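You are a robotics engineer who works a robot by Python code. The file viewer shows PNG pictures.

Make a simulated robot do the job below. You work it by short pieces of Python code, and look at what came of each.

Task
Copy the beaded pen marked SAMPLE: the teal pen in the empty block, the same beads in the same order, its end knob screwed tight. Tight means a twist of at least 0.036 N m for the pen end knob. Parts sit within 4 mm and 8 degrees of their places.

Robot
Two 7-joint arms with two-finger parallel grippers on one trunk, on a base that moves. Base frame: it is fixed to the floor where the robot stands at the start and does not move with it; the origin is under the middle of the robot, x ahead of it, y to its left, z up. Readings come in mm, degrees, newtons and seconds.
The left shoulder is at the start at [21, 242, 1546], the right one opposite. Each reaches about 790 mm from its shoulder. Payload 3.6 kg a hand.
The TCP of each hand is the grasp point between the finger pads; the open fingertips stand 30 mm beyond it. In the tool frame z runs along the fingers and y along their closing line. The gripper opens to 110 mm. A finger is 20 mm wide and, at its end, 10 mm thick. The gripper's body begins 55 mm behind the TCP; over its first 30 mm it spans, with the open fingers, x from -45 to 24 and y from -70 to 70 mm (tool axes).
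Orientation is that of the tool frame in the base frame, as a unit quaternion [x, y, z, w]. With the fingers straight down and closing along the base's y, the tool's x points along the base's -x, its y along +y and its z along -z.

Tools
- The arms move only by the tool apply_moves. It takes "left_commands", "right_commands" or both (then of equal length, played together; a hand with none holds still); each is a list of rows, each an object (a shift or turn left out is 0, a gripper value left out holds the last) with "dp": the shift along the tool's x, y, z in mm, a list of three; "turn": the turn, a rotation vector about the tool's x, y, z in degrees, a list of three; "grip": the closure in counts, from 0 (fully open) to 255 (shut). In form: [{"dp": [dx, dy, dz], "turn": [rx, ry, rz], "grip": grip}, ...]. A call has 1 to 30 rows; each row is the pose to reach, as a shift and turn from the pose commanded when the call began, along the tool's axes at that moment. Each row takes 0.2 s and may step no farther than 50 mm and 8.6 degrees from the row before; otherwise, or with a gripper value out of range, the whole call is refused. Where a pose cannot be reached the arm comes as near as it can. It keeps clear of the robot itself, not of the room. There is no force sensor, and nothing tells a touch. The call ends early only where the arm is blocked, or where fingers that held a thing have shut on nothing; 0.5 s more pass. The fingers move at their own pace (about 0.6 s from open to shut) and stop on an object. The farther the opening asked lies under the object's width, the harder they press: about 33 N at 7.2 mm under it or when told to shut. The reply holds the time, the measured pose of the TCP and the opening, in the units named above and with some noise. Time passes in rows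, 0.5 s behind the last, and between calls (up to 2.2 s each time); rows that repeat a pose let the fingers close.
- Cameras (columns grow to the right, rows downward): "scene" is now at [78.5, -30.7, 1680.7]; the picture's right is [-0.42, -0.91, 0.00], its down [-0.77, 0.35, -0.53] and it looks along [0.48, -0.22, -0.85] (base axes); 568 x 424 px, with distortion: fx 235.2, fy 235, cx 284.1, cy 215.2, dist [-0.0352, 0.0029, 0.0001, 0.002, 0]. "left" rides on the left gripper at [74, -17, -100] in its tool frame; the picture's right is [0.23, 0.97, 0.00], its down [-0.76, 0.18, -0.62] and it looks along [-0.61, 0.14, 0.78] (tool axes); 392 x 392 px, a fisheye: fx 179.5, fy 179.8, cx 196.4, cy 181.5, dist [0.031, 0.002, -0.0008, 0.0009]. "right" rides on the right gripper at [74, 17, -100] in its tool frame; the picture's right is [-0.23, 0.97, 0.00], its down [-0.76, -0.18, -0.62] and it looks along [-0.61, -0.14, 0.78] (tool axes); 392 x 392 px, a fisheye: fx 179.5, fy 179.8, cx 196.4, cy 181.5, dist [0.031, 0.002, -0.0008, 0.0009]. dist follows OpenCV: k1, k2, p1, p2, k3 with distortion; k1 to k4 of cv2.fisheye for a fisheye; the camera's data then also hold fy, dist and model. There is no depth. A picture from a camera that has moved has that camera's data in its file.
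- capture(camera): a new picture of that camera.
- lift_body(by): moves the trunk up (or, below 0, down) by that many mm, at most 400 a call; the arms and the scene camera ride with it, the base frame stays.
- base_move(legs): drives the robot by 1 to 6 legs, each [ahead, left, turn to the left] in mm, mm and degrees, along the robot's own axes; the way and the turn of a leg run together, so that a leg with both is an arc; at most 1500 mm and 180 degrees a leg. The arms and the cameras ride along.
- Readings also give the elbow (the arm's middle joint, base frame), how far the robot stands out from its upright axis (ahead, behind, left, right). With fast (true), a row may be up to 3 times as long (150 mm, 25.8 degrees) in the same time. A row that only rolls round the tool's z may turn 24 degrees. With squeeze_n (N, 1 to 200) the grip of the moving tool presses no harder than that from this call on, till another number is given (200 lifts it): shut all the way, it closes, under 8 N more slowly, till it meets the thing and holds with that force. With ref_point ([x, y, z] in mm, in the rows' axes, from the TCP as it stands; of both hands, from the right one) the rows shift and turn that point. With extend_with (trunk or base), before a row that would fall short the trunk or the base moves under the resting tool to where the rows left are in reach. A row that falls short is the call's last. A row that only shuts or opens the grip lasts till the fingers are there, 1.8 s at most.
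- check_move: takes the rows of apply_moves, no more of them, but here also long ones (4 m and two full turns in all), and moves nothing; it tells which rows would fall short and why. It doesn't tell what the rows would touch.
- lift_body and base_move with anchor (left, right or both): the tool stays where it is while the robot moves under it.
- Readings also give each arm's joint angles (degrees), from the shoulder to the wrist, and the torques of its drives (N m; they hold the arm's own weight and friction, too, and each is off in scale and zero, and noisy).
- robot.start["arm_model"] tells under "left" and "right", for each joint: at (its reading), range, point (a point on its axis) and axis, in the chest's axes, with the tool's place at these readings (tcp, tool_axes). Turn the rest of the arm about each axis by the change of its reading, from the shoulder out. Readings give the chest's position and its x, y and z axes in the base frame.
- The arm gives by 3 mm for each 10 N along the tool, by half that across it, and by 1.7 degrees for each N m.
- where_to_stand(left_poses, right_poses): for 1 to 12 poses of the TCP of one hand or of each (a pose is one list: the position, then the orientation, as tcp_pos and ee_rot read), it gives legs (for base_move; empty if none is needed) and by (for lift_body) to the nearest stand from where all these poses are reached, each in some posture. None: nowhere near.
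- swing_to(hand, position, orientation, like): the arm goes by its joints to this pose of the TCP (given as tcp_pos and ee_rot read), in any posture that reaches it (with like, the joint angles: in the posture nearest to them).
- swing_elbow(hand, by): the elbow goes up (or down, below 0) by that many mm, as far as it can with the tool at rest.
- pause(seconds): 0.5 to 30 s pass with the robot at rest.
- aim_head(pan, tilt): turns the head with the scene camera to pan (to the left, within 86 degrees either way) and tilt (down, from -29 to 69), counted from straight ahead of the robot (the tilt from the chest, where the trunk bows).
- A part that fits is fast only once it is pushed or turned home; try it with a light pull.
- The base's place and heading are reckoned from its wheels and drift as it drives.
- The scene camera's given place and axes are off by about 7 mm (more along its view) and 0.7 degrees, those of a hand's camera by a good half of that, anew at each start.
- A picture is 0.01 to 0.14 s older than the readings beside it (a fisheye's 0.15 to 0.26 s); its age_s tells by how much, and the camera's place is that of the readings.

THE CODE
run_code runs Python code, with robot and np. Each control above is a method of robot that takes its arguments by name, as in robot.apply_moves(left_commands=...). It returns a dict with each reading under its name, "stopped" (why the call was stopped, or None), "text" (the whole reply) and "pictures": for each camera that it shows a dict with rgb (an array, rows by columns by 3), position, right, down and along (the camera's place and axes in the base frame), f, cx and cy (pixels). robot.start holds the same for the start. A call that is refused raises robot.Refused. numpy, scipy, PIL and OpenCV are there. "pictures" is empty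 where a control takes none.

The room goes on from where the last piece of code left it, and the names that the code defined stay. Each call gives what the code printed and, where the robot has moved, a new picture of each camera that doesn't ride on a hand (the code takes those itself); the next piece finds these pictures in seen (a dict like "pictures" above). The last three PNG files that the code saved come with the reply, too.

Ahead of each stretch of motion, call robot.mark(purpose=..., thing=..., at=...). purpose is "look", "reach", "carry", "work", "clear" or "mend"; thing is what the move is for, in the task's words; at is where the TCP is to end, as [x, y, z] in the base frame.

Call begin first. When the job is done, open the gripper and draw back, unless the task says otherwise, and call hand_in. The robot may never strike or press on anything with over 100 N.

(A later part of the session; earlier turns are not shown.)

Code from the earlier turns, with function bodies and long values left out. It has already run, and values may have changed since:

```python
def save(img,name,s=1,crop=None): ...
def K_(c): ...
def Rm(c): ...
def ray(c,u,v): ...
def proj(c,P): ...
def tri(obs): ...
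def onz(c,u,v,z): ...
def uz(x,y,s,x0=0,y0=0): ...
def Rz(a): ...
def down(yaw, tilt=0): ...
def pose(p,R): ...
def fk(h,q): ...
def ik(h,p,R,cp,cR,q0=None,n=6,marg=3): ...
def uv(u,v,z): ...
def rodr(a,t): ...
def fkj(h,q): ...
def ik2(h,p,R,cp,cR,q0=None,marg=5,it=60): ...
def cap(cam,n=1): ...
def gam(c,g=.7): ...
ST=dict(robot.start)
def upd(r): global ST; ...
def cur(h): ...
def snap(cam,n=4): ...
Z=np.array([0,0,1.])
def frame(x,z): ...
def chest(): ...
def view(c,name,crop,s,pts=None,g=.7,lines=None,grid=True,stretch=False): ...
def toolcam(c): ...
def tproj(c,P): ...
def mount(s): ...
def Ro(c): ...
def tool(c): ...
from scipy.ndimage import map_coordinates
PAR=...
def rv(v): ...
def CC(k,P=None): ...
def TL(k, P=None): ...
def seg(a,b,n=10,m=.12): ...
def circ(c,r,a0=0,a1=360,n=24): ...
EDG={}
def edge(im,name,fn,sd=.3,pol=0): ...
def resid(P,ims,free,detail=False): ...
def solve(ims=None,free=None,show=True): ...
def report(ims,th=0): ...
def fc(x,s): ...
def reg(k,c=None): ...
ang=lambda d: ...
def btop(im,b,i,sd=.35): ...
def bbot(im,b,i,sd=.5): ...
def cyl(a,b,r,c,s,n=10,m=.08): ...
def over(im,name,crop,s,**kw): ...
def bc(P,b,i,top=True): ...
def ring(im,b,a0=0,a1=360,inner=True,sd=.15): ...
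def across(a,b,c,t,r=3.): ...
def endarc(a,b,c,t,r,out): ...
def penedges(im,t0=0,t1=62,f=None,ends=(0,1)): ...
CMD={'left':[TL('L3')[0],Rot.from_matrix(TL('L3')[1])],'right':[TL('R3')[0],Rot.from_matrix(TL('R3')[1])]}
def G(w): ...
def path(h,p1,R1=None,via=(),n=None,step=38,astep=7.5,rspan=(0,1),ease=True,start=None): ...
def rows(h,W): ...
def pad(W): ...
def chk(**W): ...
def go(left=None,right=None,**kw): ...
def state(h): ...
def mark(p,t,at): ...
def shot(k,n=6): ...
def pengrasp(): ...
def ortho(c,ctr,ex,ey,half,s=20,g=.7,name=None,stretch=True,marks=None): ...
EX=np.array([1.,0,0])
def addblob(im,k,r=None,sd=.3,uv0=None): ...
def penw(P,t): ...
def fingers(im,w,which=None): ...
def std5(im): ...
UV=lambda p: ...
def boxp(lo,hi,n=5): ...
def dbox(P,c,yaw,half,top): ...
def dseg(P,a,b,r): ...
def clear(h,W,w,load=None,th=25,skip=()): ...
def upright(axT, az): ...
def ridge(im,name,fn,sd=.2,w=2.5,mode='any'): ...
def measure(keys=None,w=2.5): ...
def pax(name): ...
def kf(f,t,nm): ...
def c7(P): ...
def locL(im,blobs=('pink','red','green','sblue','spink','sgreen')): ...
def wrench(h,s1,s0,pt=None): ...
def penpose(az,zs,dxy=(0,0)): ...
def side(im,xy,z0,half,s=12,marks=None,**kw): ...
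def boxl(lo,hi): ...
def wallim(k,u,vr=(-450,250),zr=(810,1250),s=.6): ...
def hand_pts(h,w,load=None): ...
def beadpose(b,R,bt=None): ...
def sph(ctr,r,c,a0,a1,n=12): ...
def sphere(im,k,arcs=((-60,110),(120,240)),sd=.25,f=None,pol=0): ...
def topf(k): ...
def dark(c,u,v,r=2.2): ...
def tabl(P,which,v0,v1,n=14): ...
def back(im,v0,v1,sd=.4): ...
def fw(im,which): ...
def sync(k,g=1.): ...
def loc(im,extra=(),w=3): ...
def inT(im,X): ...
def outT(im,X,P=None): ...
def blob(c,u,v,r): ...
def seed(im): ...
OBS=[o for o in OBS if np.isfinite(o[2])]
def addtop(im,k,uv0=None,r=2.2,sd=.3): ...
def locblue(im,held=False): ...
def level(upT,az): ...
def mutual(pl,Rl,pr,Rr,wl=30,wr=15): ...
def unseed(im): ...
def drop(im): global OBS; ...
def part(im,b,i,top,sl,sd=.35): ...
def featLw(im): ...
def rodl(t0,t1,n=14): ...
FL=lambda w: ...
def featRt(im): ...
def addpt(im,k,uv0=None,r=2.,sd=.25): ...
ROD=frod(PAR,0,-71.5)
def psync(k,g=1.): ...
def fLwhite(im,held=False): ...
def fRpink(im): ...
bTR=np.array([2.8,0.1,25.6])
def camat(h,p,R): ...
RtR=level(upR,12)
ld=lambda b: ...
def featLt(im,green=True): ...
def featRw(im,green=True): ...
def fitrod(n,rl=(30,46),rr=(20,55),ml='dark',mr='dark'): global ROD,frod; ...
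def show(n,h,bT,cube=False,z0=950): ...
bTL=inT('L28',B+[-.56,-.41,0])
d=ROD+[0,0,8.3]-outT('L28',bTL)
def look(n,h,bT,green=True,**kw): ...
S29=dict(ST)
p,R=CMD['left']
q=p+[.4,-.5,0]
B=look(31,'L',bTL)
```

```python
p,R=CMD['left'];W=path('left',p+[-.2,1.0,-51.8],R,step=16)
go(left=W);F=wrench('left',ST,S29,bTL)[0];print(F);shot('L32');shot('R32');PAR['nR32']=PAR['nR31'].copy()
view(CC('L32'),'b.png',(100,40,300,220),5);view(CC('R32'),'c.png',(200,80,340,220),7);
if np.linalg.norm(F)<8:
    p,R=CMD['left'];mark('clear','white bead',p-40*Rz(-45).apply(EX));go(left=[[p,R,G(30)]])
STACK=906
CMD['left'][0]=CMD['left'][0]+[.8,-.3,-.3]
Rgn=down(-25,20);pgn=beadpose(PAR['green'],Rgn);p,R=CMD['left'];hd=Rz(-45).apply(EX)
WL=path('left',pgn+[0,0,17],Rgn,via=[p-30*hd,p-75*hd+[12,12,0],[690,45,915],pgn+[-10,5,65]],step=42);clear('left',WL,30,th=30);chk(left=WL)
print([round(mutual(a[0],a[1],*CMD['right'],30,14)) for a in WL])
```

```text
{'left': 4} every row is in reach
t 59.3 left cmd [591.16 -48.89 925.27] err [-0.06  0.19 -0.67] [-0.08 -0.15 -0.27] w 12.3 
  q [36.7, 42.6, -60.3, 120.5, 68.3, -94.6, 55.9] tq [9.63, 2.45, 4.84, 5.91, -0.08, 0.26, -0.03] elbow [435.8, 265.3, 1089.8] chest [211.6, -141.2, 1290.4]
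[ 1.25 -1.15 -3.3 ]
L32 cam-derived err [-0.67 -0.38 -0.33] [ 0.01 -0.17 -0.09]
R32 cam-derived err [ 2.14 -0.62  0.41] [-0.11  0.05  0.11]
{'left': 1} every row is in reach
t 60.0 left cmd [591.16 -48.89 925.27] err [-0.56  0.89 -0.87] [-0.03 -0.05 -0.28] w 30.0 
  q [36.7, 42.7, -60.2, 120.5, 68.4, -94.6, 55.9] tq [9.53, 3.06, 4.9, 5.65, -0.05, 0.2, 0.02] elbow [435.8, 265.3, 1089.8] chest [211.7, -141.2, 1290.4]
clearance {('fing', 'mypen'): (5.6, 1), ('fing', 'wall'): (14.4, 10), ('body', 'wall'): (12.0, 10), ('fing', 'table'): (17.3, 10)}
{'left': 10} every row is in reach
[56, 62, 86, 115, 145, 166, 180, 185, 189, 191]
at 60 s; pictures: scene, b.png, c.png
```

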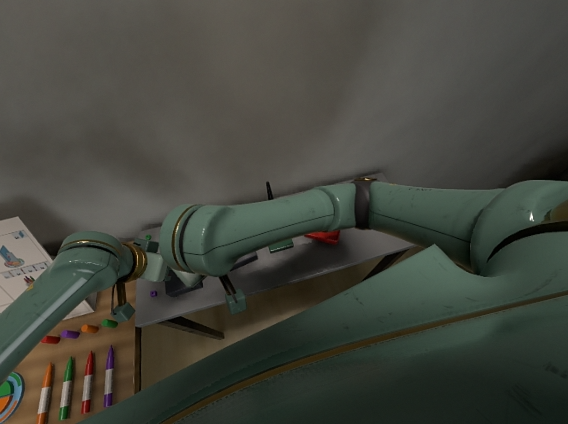

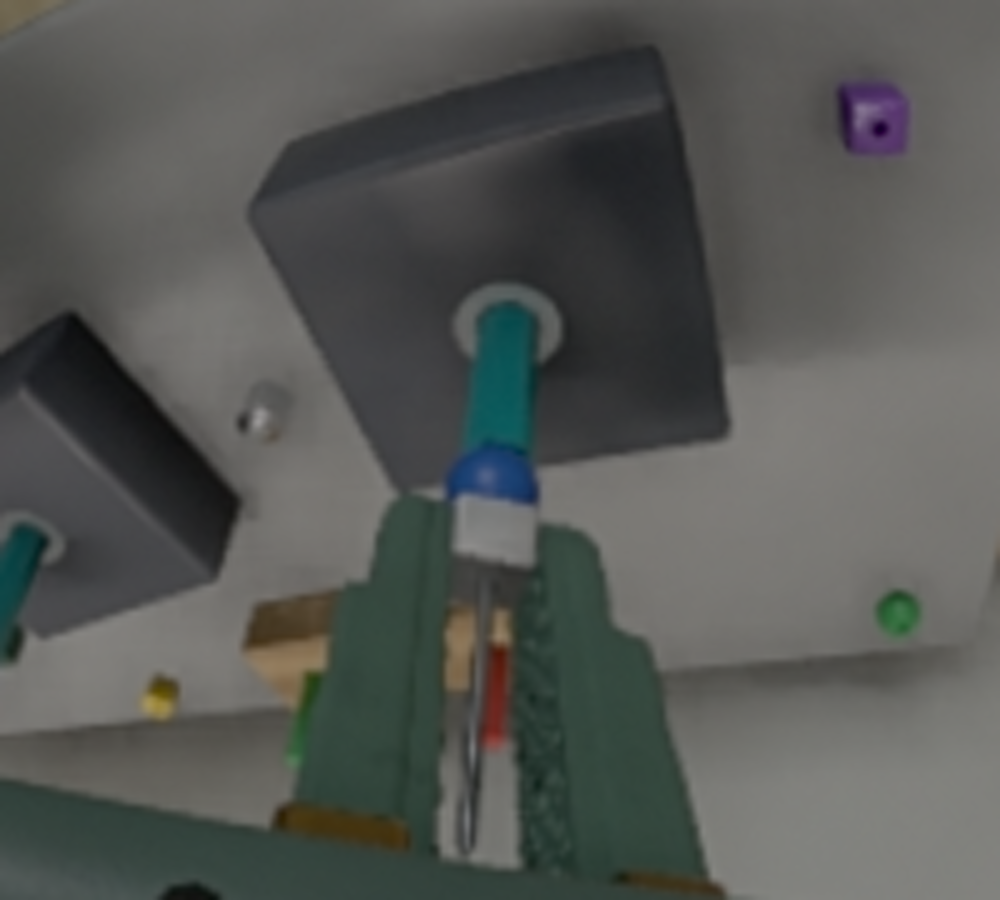

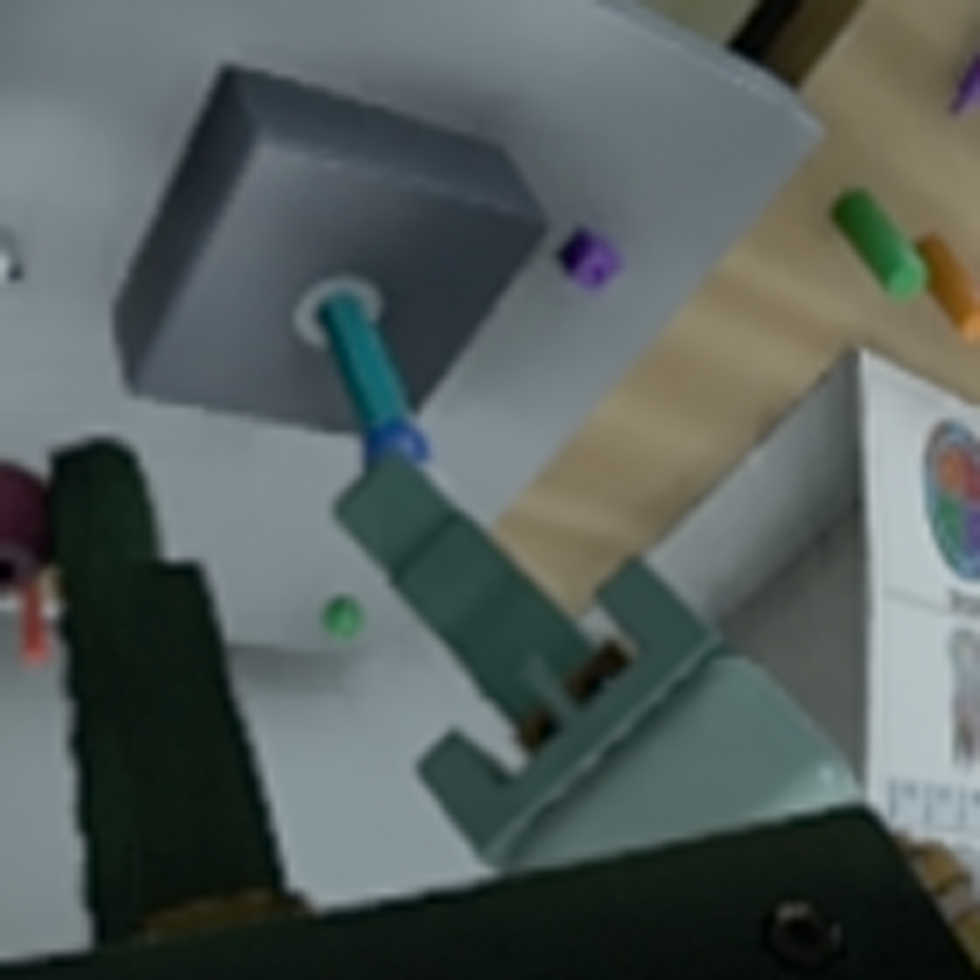

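```python
WL[3][2]=G(27);mark('reach','green bead',pgn);go(left=WL);shot('L33',8);shot('R33',8)
for im,n in (('L33','a.png'),('R33','b.png')):
    c=CC(im);view(c,n,(0,0,392,260),4,pts=proj(c,[PAR['hole'],ROD,PAR['green'],PAR['yellow'],PAR['red']]))
```

```text
{'left': 10} every row is in reach
t 62.7 left cmd [763.01  -0.34 849.52] err [ 1.09  0.14 -3.42] [0.1  0.17 0.03] w 27.4 
  q [44.5, 29.4, -55.3, 73.1, 63.6, -74.8, 39.1] tq [13.93, 1.66, 5.05, 5.56, 0.0, 0.28, 0.0] elbow [477.1, 202.1, 1085.0] chest [211.7, -141.2, 1290.4]
L33 cam-derived err [ 1.23 -0.19 -1.87] [0.14 0.1  0.06]
R33 cam-derived err [ 2.24 -0.61  0.42] [-0.1   0.05  0.11]
at 63 s; pictures: scene, a.png, b.png
```

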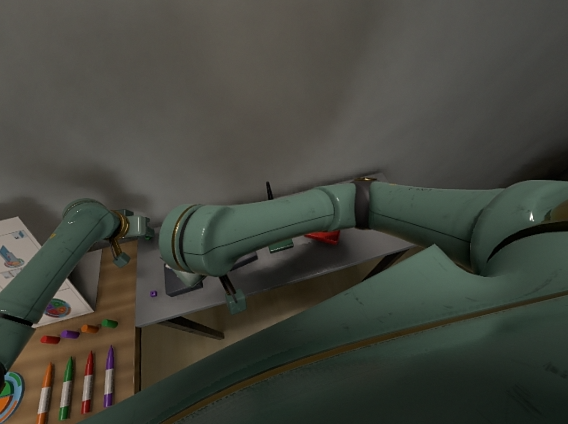

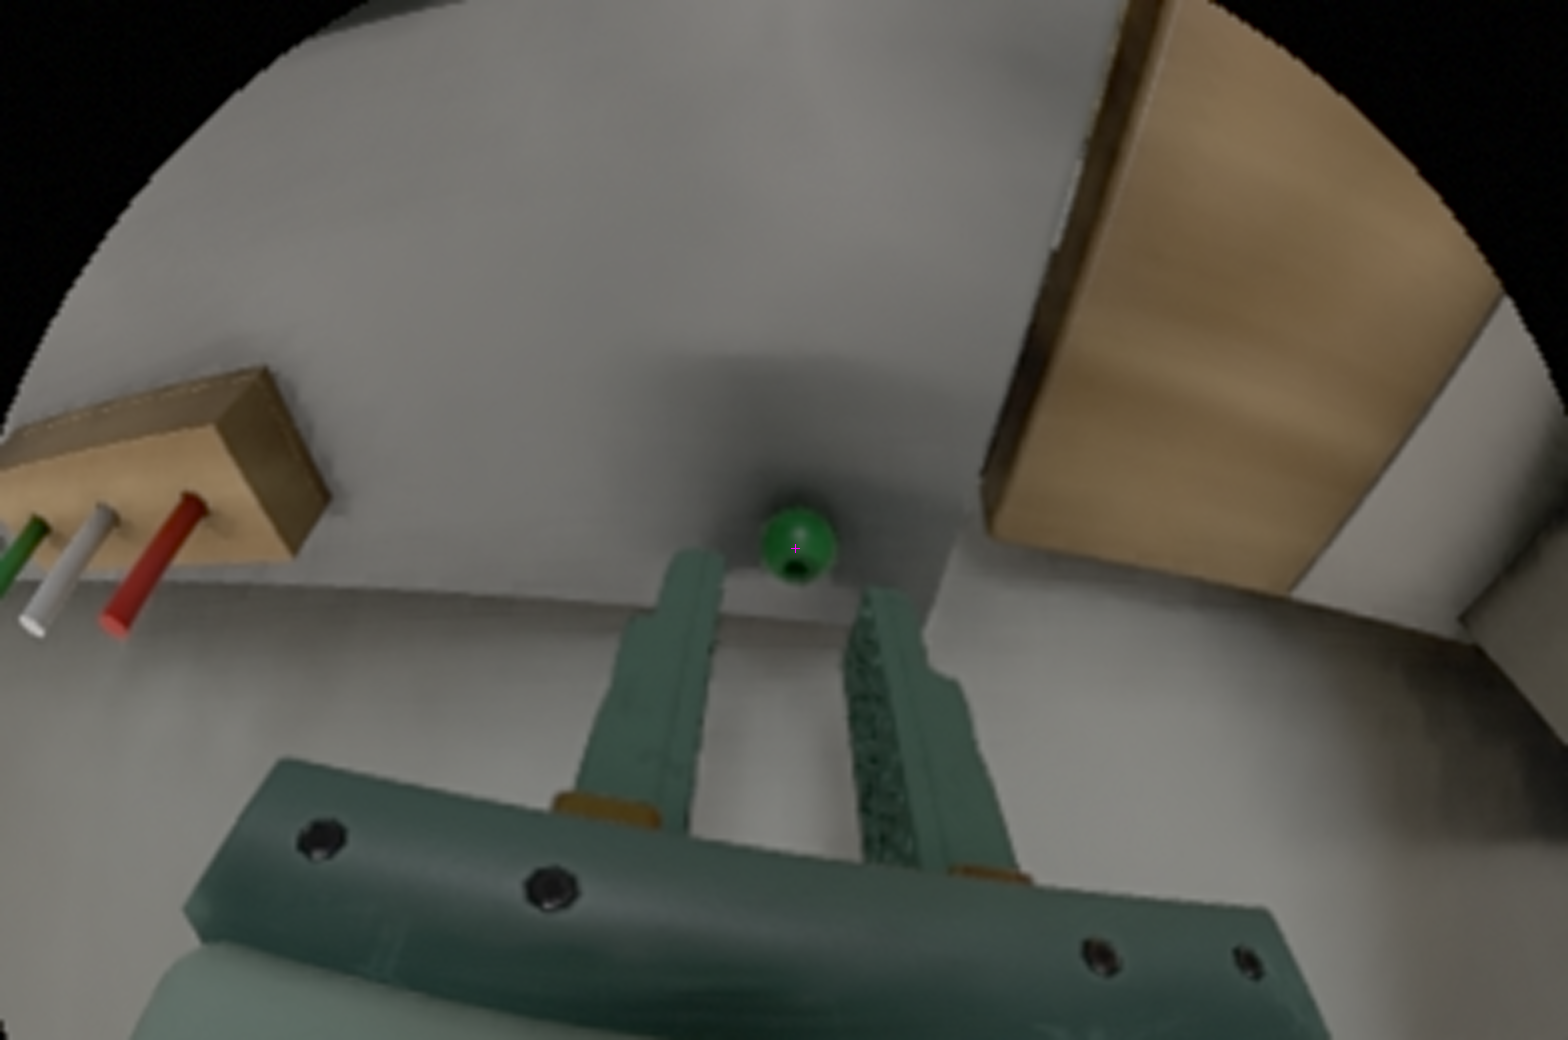

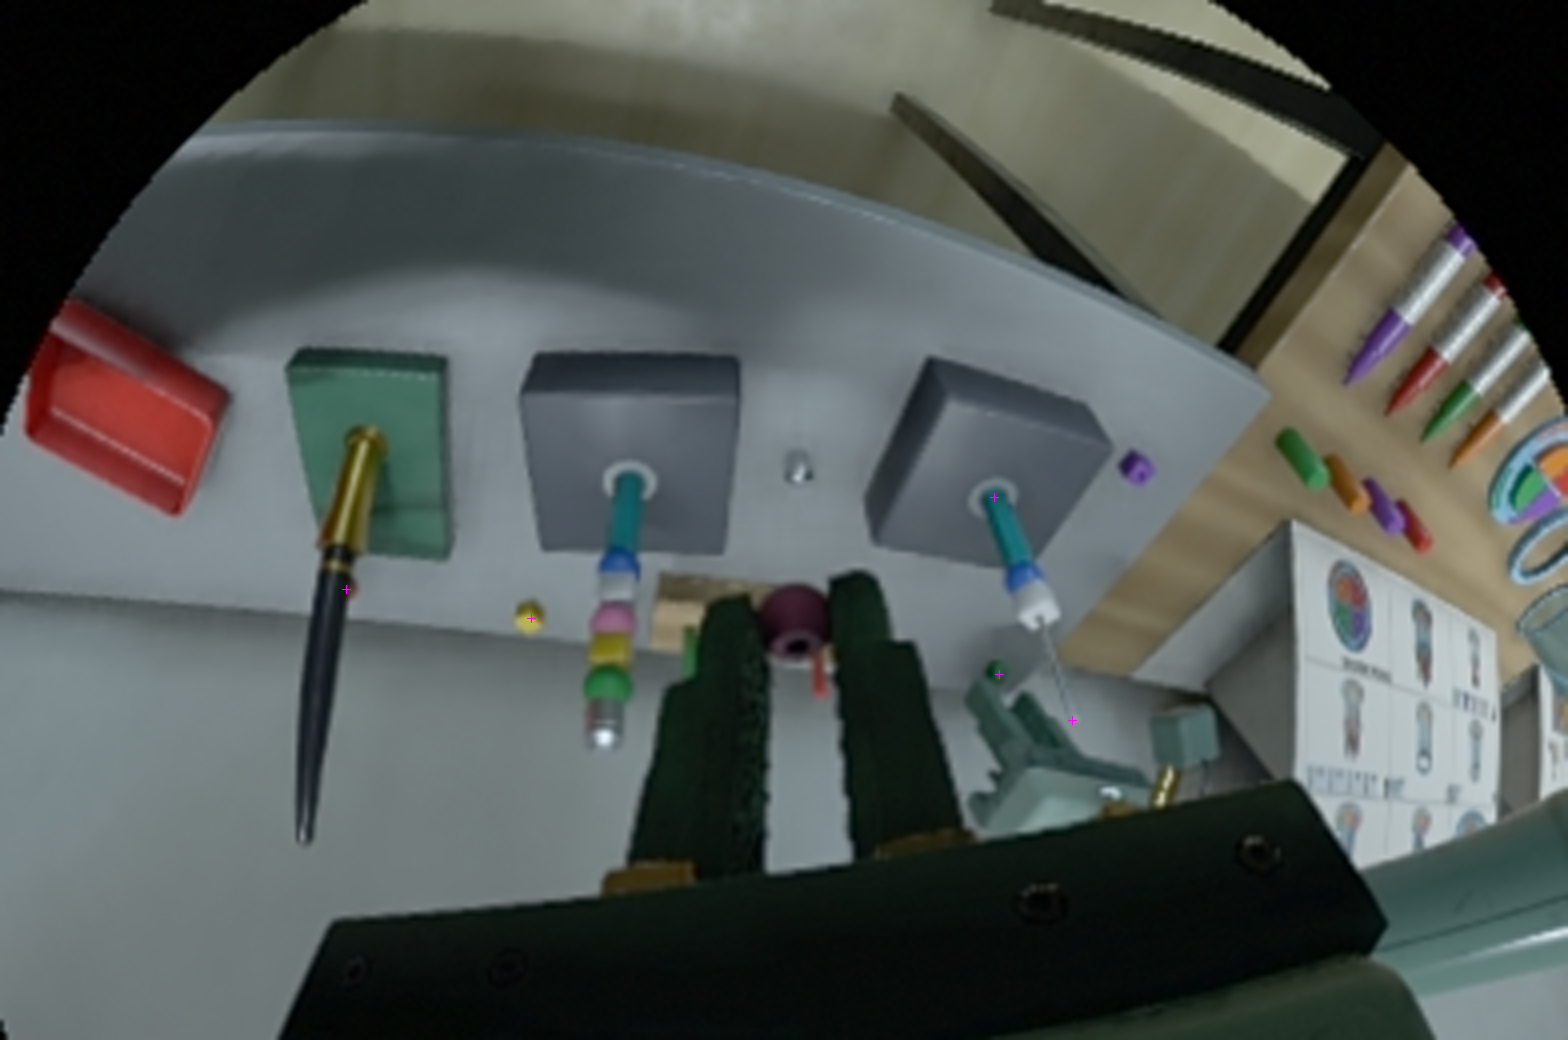

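```python
o={'pr':[('L4',*uz(287,402,6,90,0)),('L5',*uz(345,254,6,80,0)),('L24',*uz(541,711,5,0,40))],'pw':[('L4',*uz(348,217,6,90,0)),('L5',*uz(416,71,6,80,0)),('L24',*uz(418,733,5,0,40))],'hc':[('L4',*uz(421,657,6,90,0)),('L5',*uz(489,556,6,80,0)),('L24',*uz(625,447,5,0,40))]}
for k,v in o.items():
    P,e=tri([(CC(i),a,b) for i,a,b in v]);PAR[k]=P;print(k,P,e)
def track(a,b,k,half=8,sd=.3):
    ca,cb=CC(a),CC(b);g=np.arange(-half,half+.1,.5);X,Y=np.meshgrid(g,g);wgt=np.exp(-(X**2+Y**2)/(2*(half/2)**2)).ravel();Pp=PAR[k]+np.c_[X.ravel(),Y.ravel(),0*X.ravel()]
    def samp(c,q):
        v=np.stack([map_coordinates(c['rgbf'][...,j],[q[:,1],q[:,0]],order=1,mode='nearest') for j in range(3)],1);v=v-(v*wgt[:,None]).sum(0)/wgt.sum();v=v*np.sqrt(wgt)[:,None];return v/np.linalg.norm(v)
    T=samp(ca,proj(ca,Pp));q=proj(cb,Pp);d=np.zeros(2)
    for st,n in ((1,4),(.33,2),(.1,2)):
        cand=[d+st*np.array([i,j]) for i in range(-n,n+1) for j in range(-n,n+1)];sc=[(T*samp(cb,q+x)).sum() for x in cand];d=cand[int(np.argmax(sc))]
    print(b,k,'track',d,round(max(sc),3))
    if max(sc)>.8:OBS.append((b,k,*(proj(cb,PAR[k])+d),sd))
GREEN=np.array([-.5,1,-.5])
def fLgreen(im,ref='L24',held=False):
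    for k in ('pr','pw','hc'):track(ref,im,k,half=6)
    addblob(im,'green',sd=2);solve([im],['n'+im],show=False);addtop(im,'green');solve([im],['n'+im],show=False)
    sphere(im,'green',((40,140),(220,320)) if held else ((-50,50),(130,230)),pol=GREEN)
fLgreen('L33');loc('L33',w=2)
psync('L33',.75);pgn=beadpose(PAR['green']+[0,0,.5],Rgn);W=path('left',pgn,n=3);W[0][2]=G(23);go(left=W);shot('L34',8)
fLgreen('L34','L33');loc('L34',w=2);print(inT('L34',PAR['green']),outT('L34',[10,0,30]))
over('L34','a.png',(160,120,240,200),9,g=.5);
```

```text
pr [ 707.7  -124.43  857.11] [0.2, 0.3, 0.2]
pw [ 699.34 -157.21  857.63] [0.1, 0.3, 0.2]
hc [ 693.56 -100.81  822.44] [0.3, 0.2, 0.1]
L33 pr track [4.76 0.33] 0.97
L33 pw track [4.56 0.56] 0.976
L33 hc track [4.33 1.23] 0.989
L33 green blob off [ 0.9  -1.52]
L33 green top off [-1.08 -1.23]
cost 10.4
nL33 [-2.87  0.74  2.32  0.13 -0.1  -0.42] +- [0.58 0.46 0.43 0.15 0.17 0.18]
('L33', 'green') [-0.12  1.24]
L33 vis-cmd [-1.72 -0.01  0.56] [ 0.27 -0.   -0.35]
{'left': 3} every row is in reach
t 63.7 left cmd [763.01  -0.34 833.02] err [ 0.99  1.14 -1.12] [-0.13 -0.27  0.12] w 23.4 
  q [43.7, 28.2, -55.5, 70.2, 61.8, -71.2, 37.0] tq [12.78, 2.77, 4.2, 5.77, -0.01, 0.16, 0.02] elbow [477.9, 189.8, 1079.3] chest [211.6, -141.3, 1290.5]
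L34 cam-derived err [ 1.09 -0.83 -1.42] [-0.2  -0.23 -0.01]
L34 pr track [ 2.23 -0.1 ] 0.971
L34 pw track [-4.86  2.  ] 0.322
L34 hc track [ 2.44 -0.13] 0.993
L34 green blob off [ 1.09 -0.19]
L34 green top off [-0.82 -0.34]
cost 4.9
nL34 [-1.37  0.45  1.35  0.04 -0.03  0.01] +- [0.37 0.32 0.33 0.12 0.13 0.12]
L34 vis-cmd [-0.23 -0.31 -0.03] [-0.15 -0.26  0.  ]
[ 4.22  0.39 26.45] [763.7   -1.1  801.39]
at 64 s; pictures: scene, a.png
```

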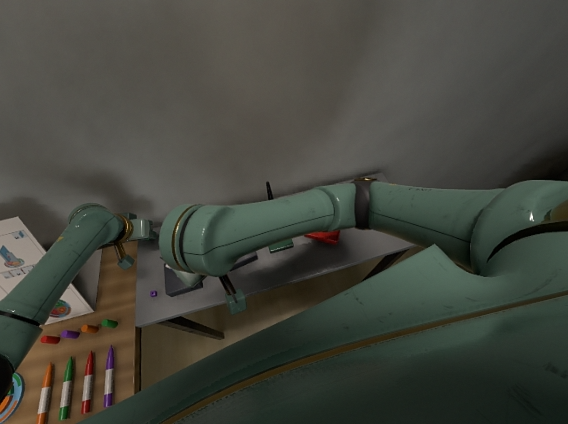

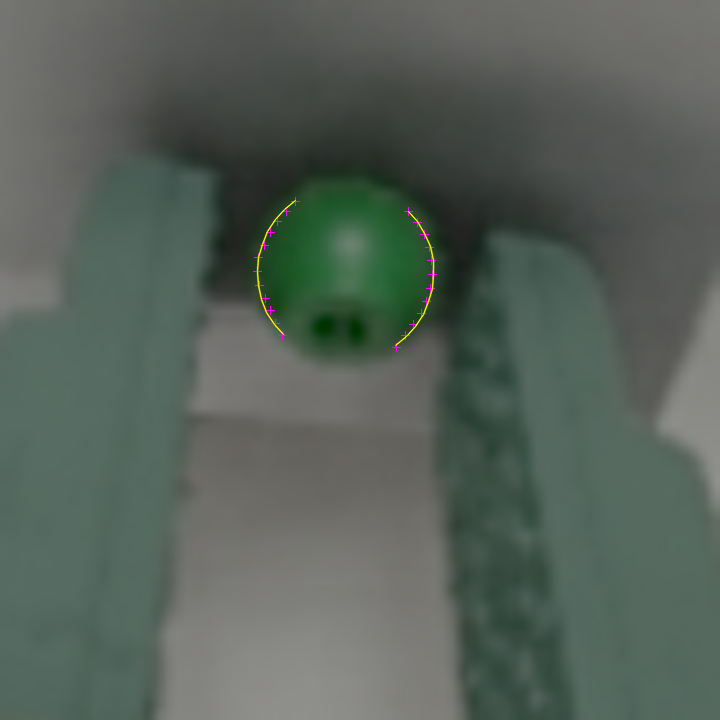

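```python
p,R=CMD['left'];p=p+R.apply([0,.5,0]);go(left=[[p,R,None],[p,R,255]],squeeze_n=15);shot('L35',8)
fLgreen('L35','L34',True);loc('L35',w=2);bTL=inT('L35',PAR['green']);upL=TL('L35')[1].T@Z;print(bTL,outT('L35',[10,0,30]))
over('L35','a.png',(160,120,240,200),9,g=.5)
ptR=beadpose(ROD+[0,0,14.5],RtR,bTR)
for p,az in [([625,65,1000],-45),([625,60,995],-35),([600,70,1000],-35),([640,55,990],-30)]:
    p=np.array(p,float);R=level(upL,az);c=camat('left',p,R);d=ROD-c['position']
    print(p,az,'view az',round(ang(d)),'dist',round(np.linalg.norm(d)),proj(c,[ROD,ROD+[0,0,22]]).ravel()*4,[round(mutual(p,R,ptR-[0,0,k],RtR,14,28)) for k in (0,30,55)])
```

```text
{'left': 2} every row is in reach
t 64.7 left cmd [763.22   0.11 833.02] err [ 0.98  0.49 -1.52] [-0.09 -0.16  0.  ] w 15.1 
  q [43.8, 28.2, -55.5, 70.0, 62.0, -71.3, 36.9] tq [13.97, 2.31, 4.86, 5.96, 0.06, 0.29, -0.03] elbow [477.9, 189.8, 1079.3] chest [211.6, -141.2, 1290.4]
L35 cam-derived err [ 2.28  0.06 -1.33] [-0.14 -0.07 -0.02]
L35 pr track [2.44 0.67] 0.992
L35 pw track [ 2.86 -0.43] 0.862
L35 hc track [2.23 1.  ] 0.993
L35 green blob off [0.88 0.46]
L35 green top off [2.35 0.53]
cost 12.8
nL35 [-2.27 -0.42  0.06 -0.18  0.   -0.06] +- [0.4  0.42 0.42 0.15 0.13 0.13]
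('L35', 'pw') [-0.6   0.81]
('L35', 'green') [0.96 0.67]
('L35', 'green_top') [-1.01 -0.1 ]
L35 vis-cmd [-0.02 -0.68 -1.18] [-0.32 -0.07 -0.09]
[ 4.11  0.25 25.25] [764.02  -1.11 800.23]
[ 625.   65. 1000.] -45 view az -73 dist 219 [397.21 605.08 368.44 667.12] [22, 30, 37]
[625.  60. 995.] -35 view az -68 dist 203 [356.2  563.88 321.22 629.7 ] [16, 23, 29]
[ 600.   70. 1000.] -35 view az -63 dist 222 [403.26 614.8  375.47 676.41] [21, 22, 30]
[640.  55. 990.] -30 view az -71 dist 187 [301.13 504.38 256.82 573.89] [19, 22, 27]
at 65 s; pictures: scene, a.png
```

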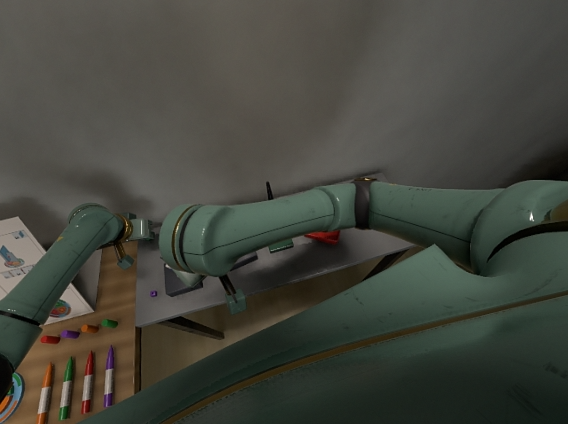

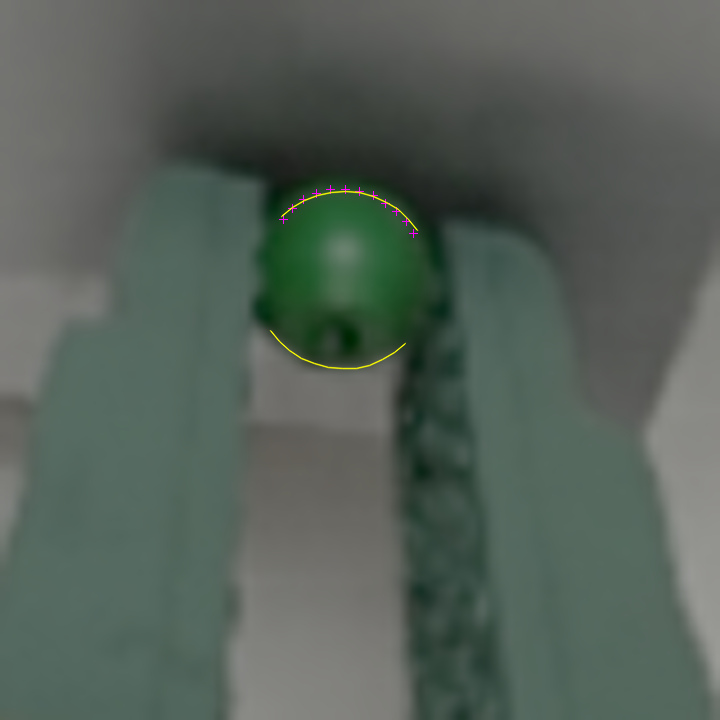

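```python
bTL=np.array([4.2,0,25.6]);psync('L35',.5);CMD['right'][0]=CMD['right'][0]+[1.6,-1.5,0]
p=CMD['left'][0];RwL=level(upL,-45);pwL=np.array([622,85,1000.]);WL=path('left',pwL,RwL,via=[p+[-8,3,90]],step=42,rspan=(.15,1))
ptR=beadpose(ROD+[0,0,13],RtR,bTR);p=CMD['right'][0];WR=path('right',ptR,RtR,via=[ptR+[-5,-5,25]],n=len(WL))
clear('left',WL,15,ld(bTL),th=35);clear('right',WR,14,ld(bTR),th=35);print([round(mutual(a[0],a[1],b[0],b[1],13,14)) for a,b in zip(WL,WR)])
mark('carry','pink bead',beadpose(np.r_[ROD[:2],912],RtR,bTR))
go(left=WL,right=WR);shot('L36',10);shot('R36',10)
for im,n in (('L36','b.png'),('R36','c.png')):
    c=CC(im);view(c,n,(0,0,392,260),4,pts=proj(c,[PAR['hole'],ROD,outT('R36',bTR)]))
```

```text
clearance {('fing', 'table'): (9.8, 0.5), ('fing', 'wall'): (17.1, 0.5), ('body', 'wall'): (13.6, 0.5), ('load', 'table'): (7.5, 0.5), ('load', 'wall'): (26.0, 0.5)}
clearance {('fing', 'mypen'): (9.3, 8), ('load', 'mypen'): (5.1, 8)}
[180, 158, 137, 117, 84, 61, 43, 41]
{'left': 8, 'right': 8} every row is in reach
t 66.8 left cmd [ 622.   85. 1000.] err [ 2.1  3.  -1. ] [ 0.09 -0.16  0.03] w 14.7 
  q [37.8, 68.0, -47.6, 124.0, 88.5, -83.9, 36.3] tq [8.48, 7.61, 6.05, 3.29, 0.04, 0.38, 0.0] elbow [396.0, 358.5, 1186.9] chest [211.6, -141.2, 1290.2]
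t 66.8 right cmd [589.22 -54.32 989.01] err [-1.52  1.42 -1.11] [-0.05  0.08  0.03] w 14.2 
  q [53.9, -10.0, -73.8, 88.2, 71.2, -122.1, 103.3] tq [10.11, -6.77, 4.49, 4.95, -0.39, 0.05, -0.11] elbow [441.6, -337.5, 1100.9] chest [211.6, -141.2, 1290.2]
L36 cam-derived err [ 2.31  2.17 -0.1 ] [ 0.09 -0.2   0.02]
R36 cam-derived err [-0.67  2.25  0.02] [0.04 0.05 0.09]
at 67 s; pictures: scene, b.png, c.png
```

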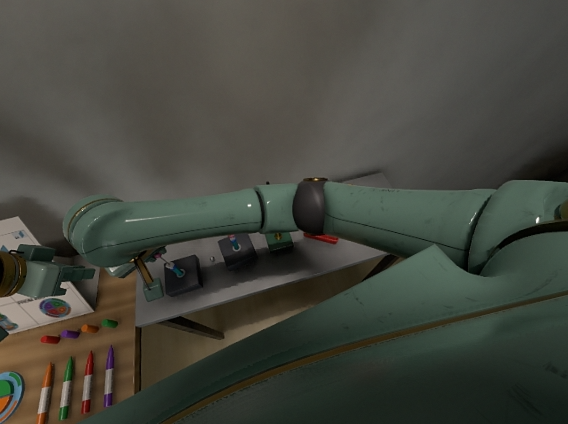

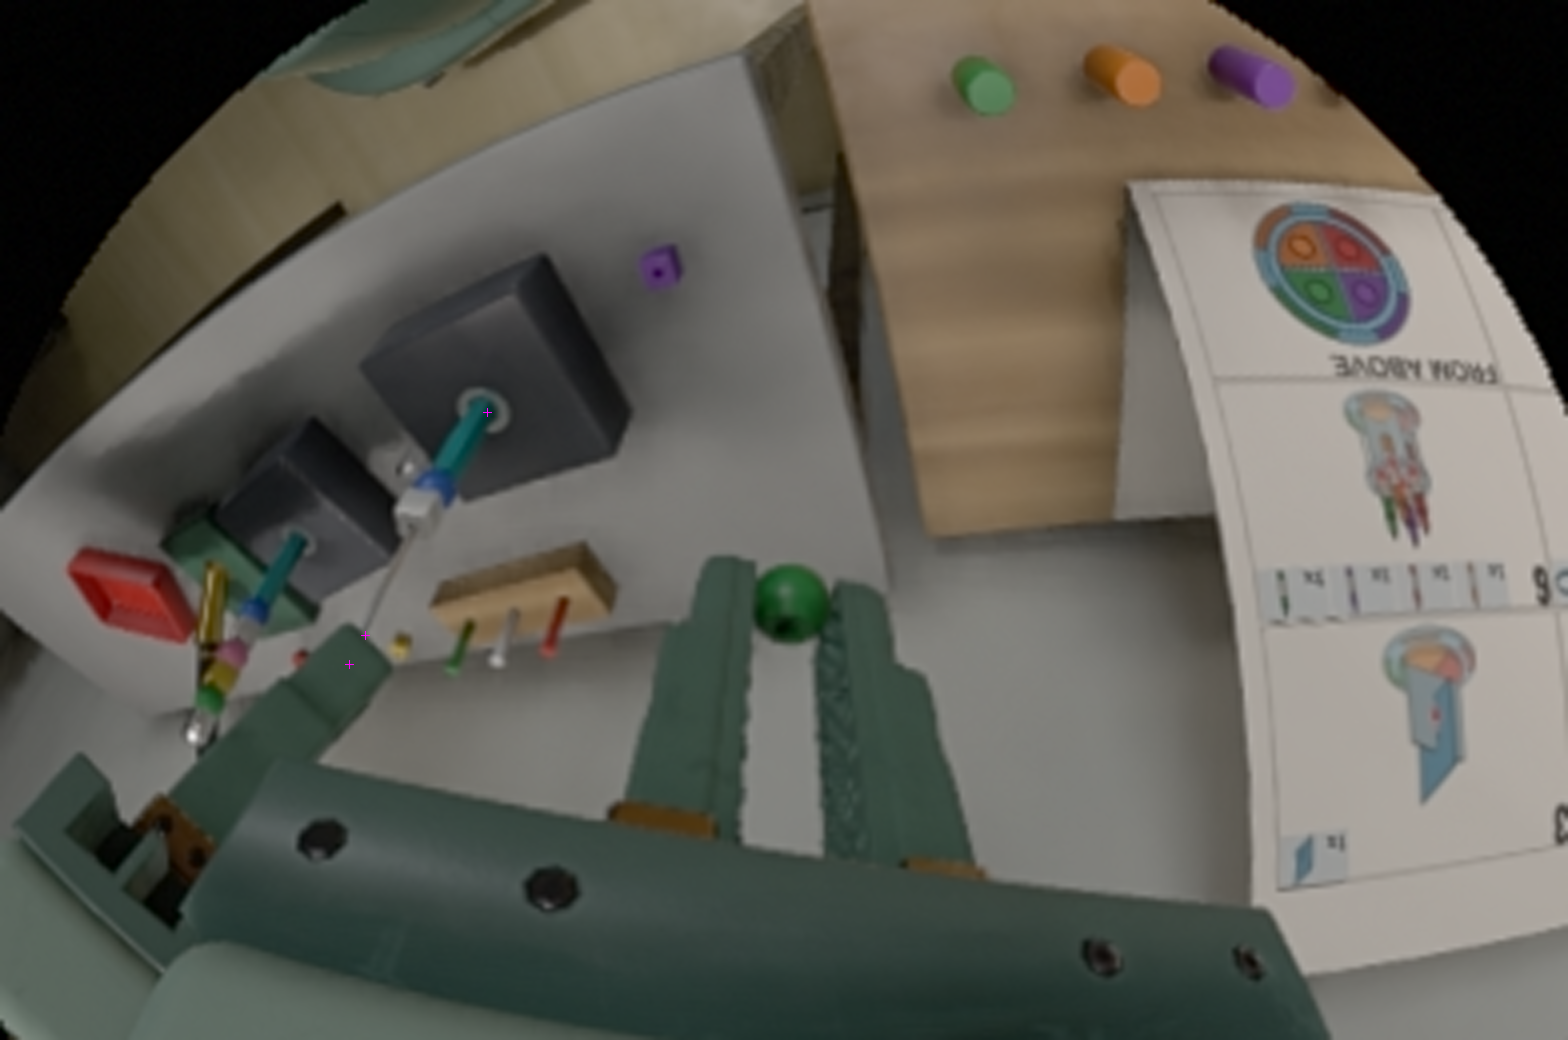

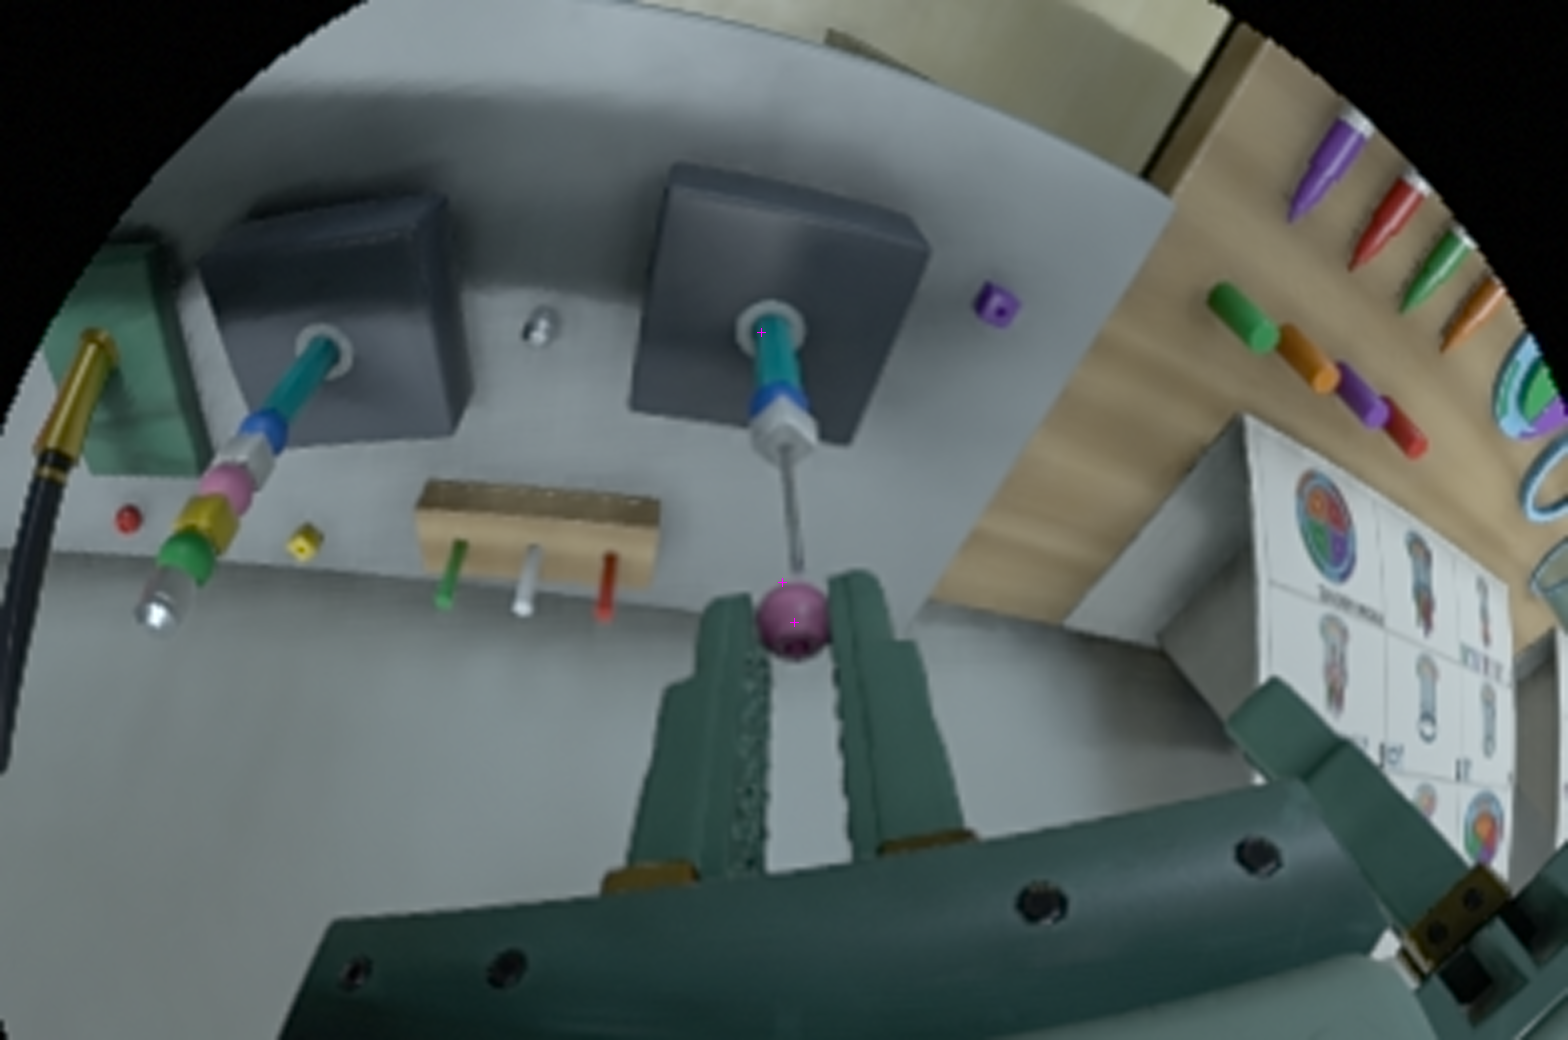

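```python
YEL=True
def FLW(im):
    addblob(im,'purple',sd=.4)
    if YEL:addblob(im,'yellow',sd=1.5)
    solve([im],['n'+im],show=False)
    ring(im,0,0,210,inner=False);btop(im,0,0);part(im,0,3,1,slice(0,14));bbot(im,0,1);ring(im,1,0,190,sd=.4)
    EDG[(im,'b0t0')]['fn']=lambda P,im,c:seg(bc(P,0,0),bc(P,0,1),16)[7:]
    EDG.pop((im,'b0b1'))
    for k in ('pr','pw','hc'):track('L24',im,k,half=6,sd=.6)
def featRt(im):
    for k in ('red','purple')+(('yellow',) if YEL else ()):addblob(im,k,sd=.4)
    solve([im],['n'+im],show=False)
    ring(im,0,70,290,inner=False);ring(im,1,30,220);btop(im,0,2);part(im,0,0,1,slice(0,5));part(im,0,3,1,slice(9,16));part(im,1,3,1,slice(0,8))
FLW('L36');featRt('R36');loc('L36',w=2.5);loc('R36',w=2.5);fitrod(36,(52,65),(38,68))
B=show(36,'R',bTR)
```

```text
L36 purple blob off [-1.3  -0.06]
L36 yellow blob off [-0.87 -0.36]
L36 pr track [ 0.33 -0.77] 0.935
L36 pw track [ 0.   -0.67] 0.949
L36 hc track [ 0.47 -1.53] 0.949
R36 red blob off [ 0.57 -0.96]
R36 purple blob off [1.7  0.39]
R36 yellow blob off [ 0.81 -0.65]
cost 5.9
nL36 [ 0.56  1.4   0.02 -0.01 -0.12  0.09] +- [0.76 0.73 0.88 0.12 0.15 0.12]
('L36', 'hc') [-0.45  0.98]
L36 vis-cmd [3.11 3.7  0.1 ] [ 0.08 -0.32  0.11]
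cost 7.2
nR36 [-0.02 -3.42 -0.24 -0.13 -0.    0.16] +- [0.53 0.58 0.43 0.12 0.12 0.08]
R36 vis-cmd [-0.7  -1.03 -0.22] [-0.08  0.05  0.25]
[-0.33 -0.28 -0.24 -0.25 -0.3  -0.33 -0.35 -0.41 -0.48 -0.56 -0.61 -0.63] [-0.01 -0.13 -0.08 -0.02 -0.03 -0.17 -0.27 -0.29 -0.23 -0.31 -0.36 -0.52]
cost 9.2
rod36 [594.5  -52.12 879.5    1.22  -0.56] +- [0.38 0.34 0.1  0.69 0.63]
ROD [595.38 -52.51 951.  ]
bead [594.46 -54.08 963.76] minus rod top [-0.91 -1.57 12.77]
at 67 s; pictures: a.png
```

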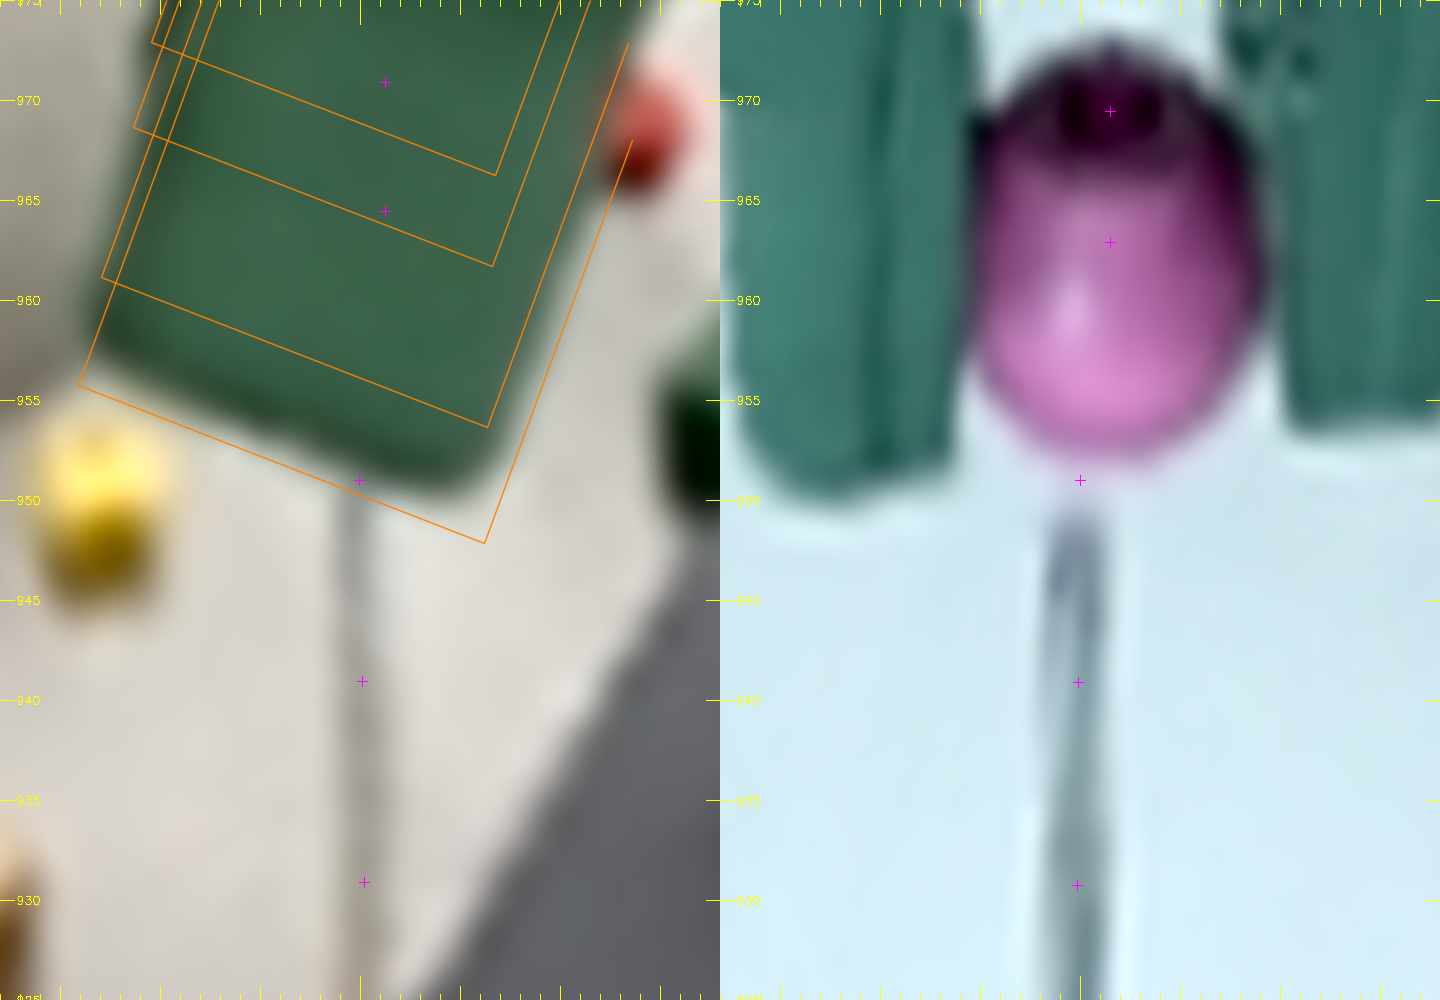

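```python
d=np.array([.45,1.25,-4.8]);p,R=CMD['right'];go(right=[[p+d*[.8,.8,.4],R,None],[p+d,R,None]]);B=look(37,'R',bTR)
```

```text
{'right': 2} every row is in reach
t 67.6 right cmd [589.67 -53.07 984.21] err [-2.17  0.87 -0.21] [ 0.07 -0.04  0.06] w 14.2 
  q [53.7, -10.1, -74.1, 87.7, 70.5, -121.4, 102.8] tq [10.32, -6.88, 4.41, 4.79, -0.37, 0.08, -0.11] elbow [444.4, -332.9, 1100.5] chest [211.6, -141.0, 1290.3]
L37 cam-derived err [2.66 2.64 0.29] [ 0.1  -0.2   0.06]
R37 cam-derived err [-1.49  1.12  2.56] [0.   0.03 0.08]
L37 purple blob off [-0.54  0.7 ]
L37 yellow blob off [-0.04  0.17]
L37 pr track [ 0.33 -0.57] 0.942
L37 pw track [ 0.23 -0.67] 0.94
L37 hc track [ 0.67 -1.33] 0.946
R37 red blob off [-0.58 -0.53]
R37 purple blob off [0.86 0.02]
R37 yellow blob off [-0.11 -0.4 ]
cost 4.8
nL37 [-0.42  1.38  0.2  -0.06 -0.04  0.01] +- [0.68 0.73 0.9  0.12 0.13 0.11]
('L37', 'purple') [ 0.31 -0.51]
('L37', 'hc') [-0.48  0.78]
L37 vis-cmd [2.3  3.97 0.6 ] [ 0.04 -0.25  0.07]
cost 6.9
nR37 [ 0.79 -2.12 -1.74  0.05 -0.05  0.18] +- [0.54 0.55 0.42 0.11 0.13 0.08]
R37 vis-cmd [-0.66 -0.62  0.92] [ 0.05 -0.02  0.25]
bead [594.99 -52.37 960.12] minus rod top [-0.38  0.15  9.12]
at 68 s; pictures: scene, a.png
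```

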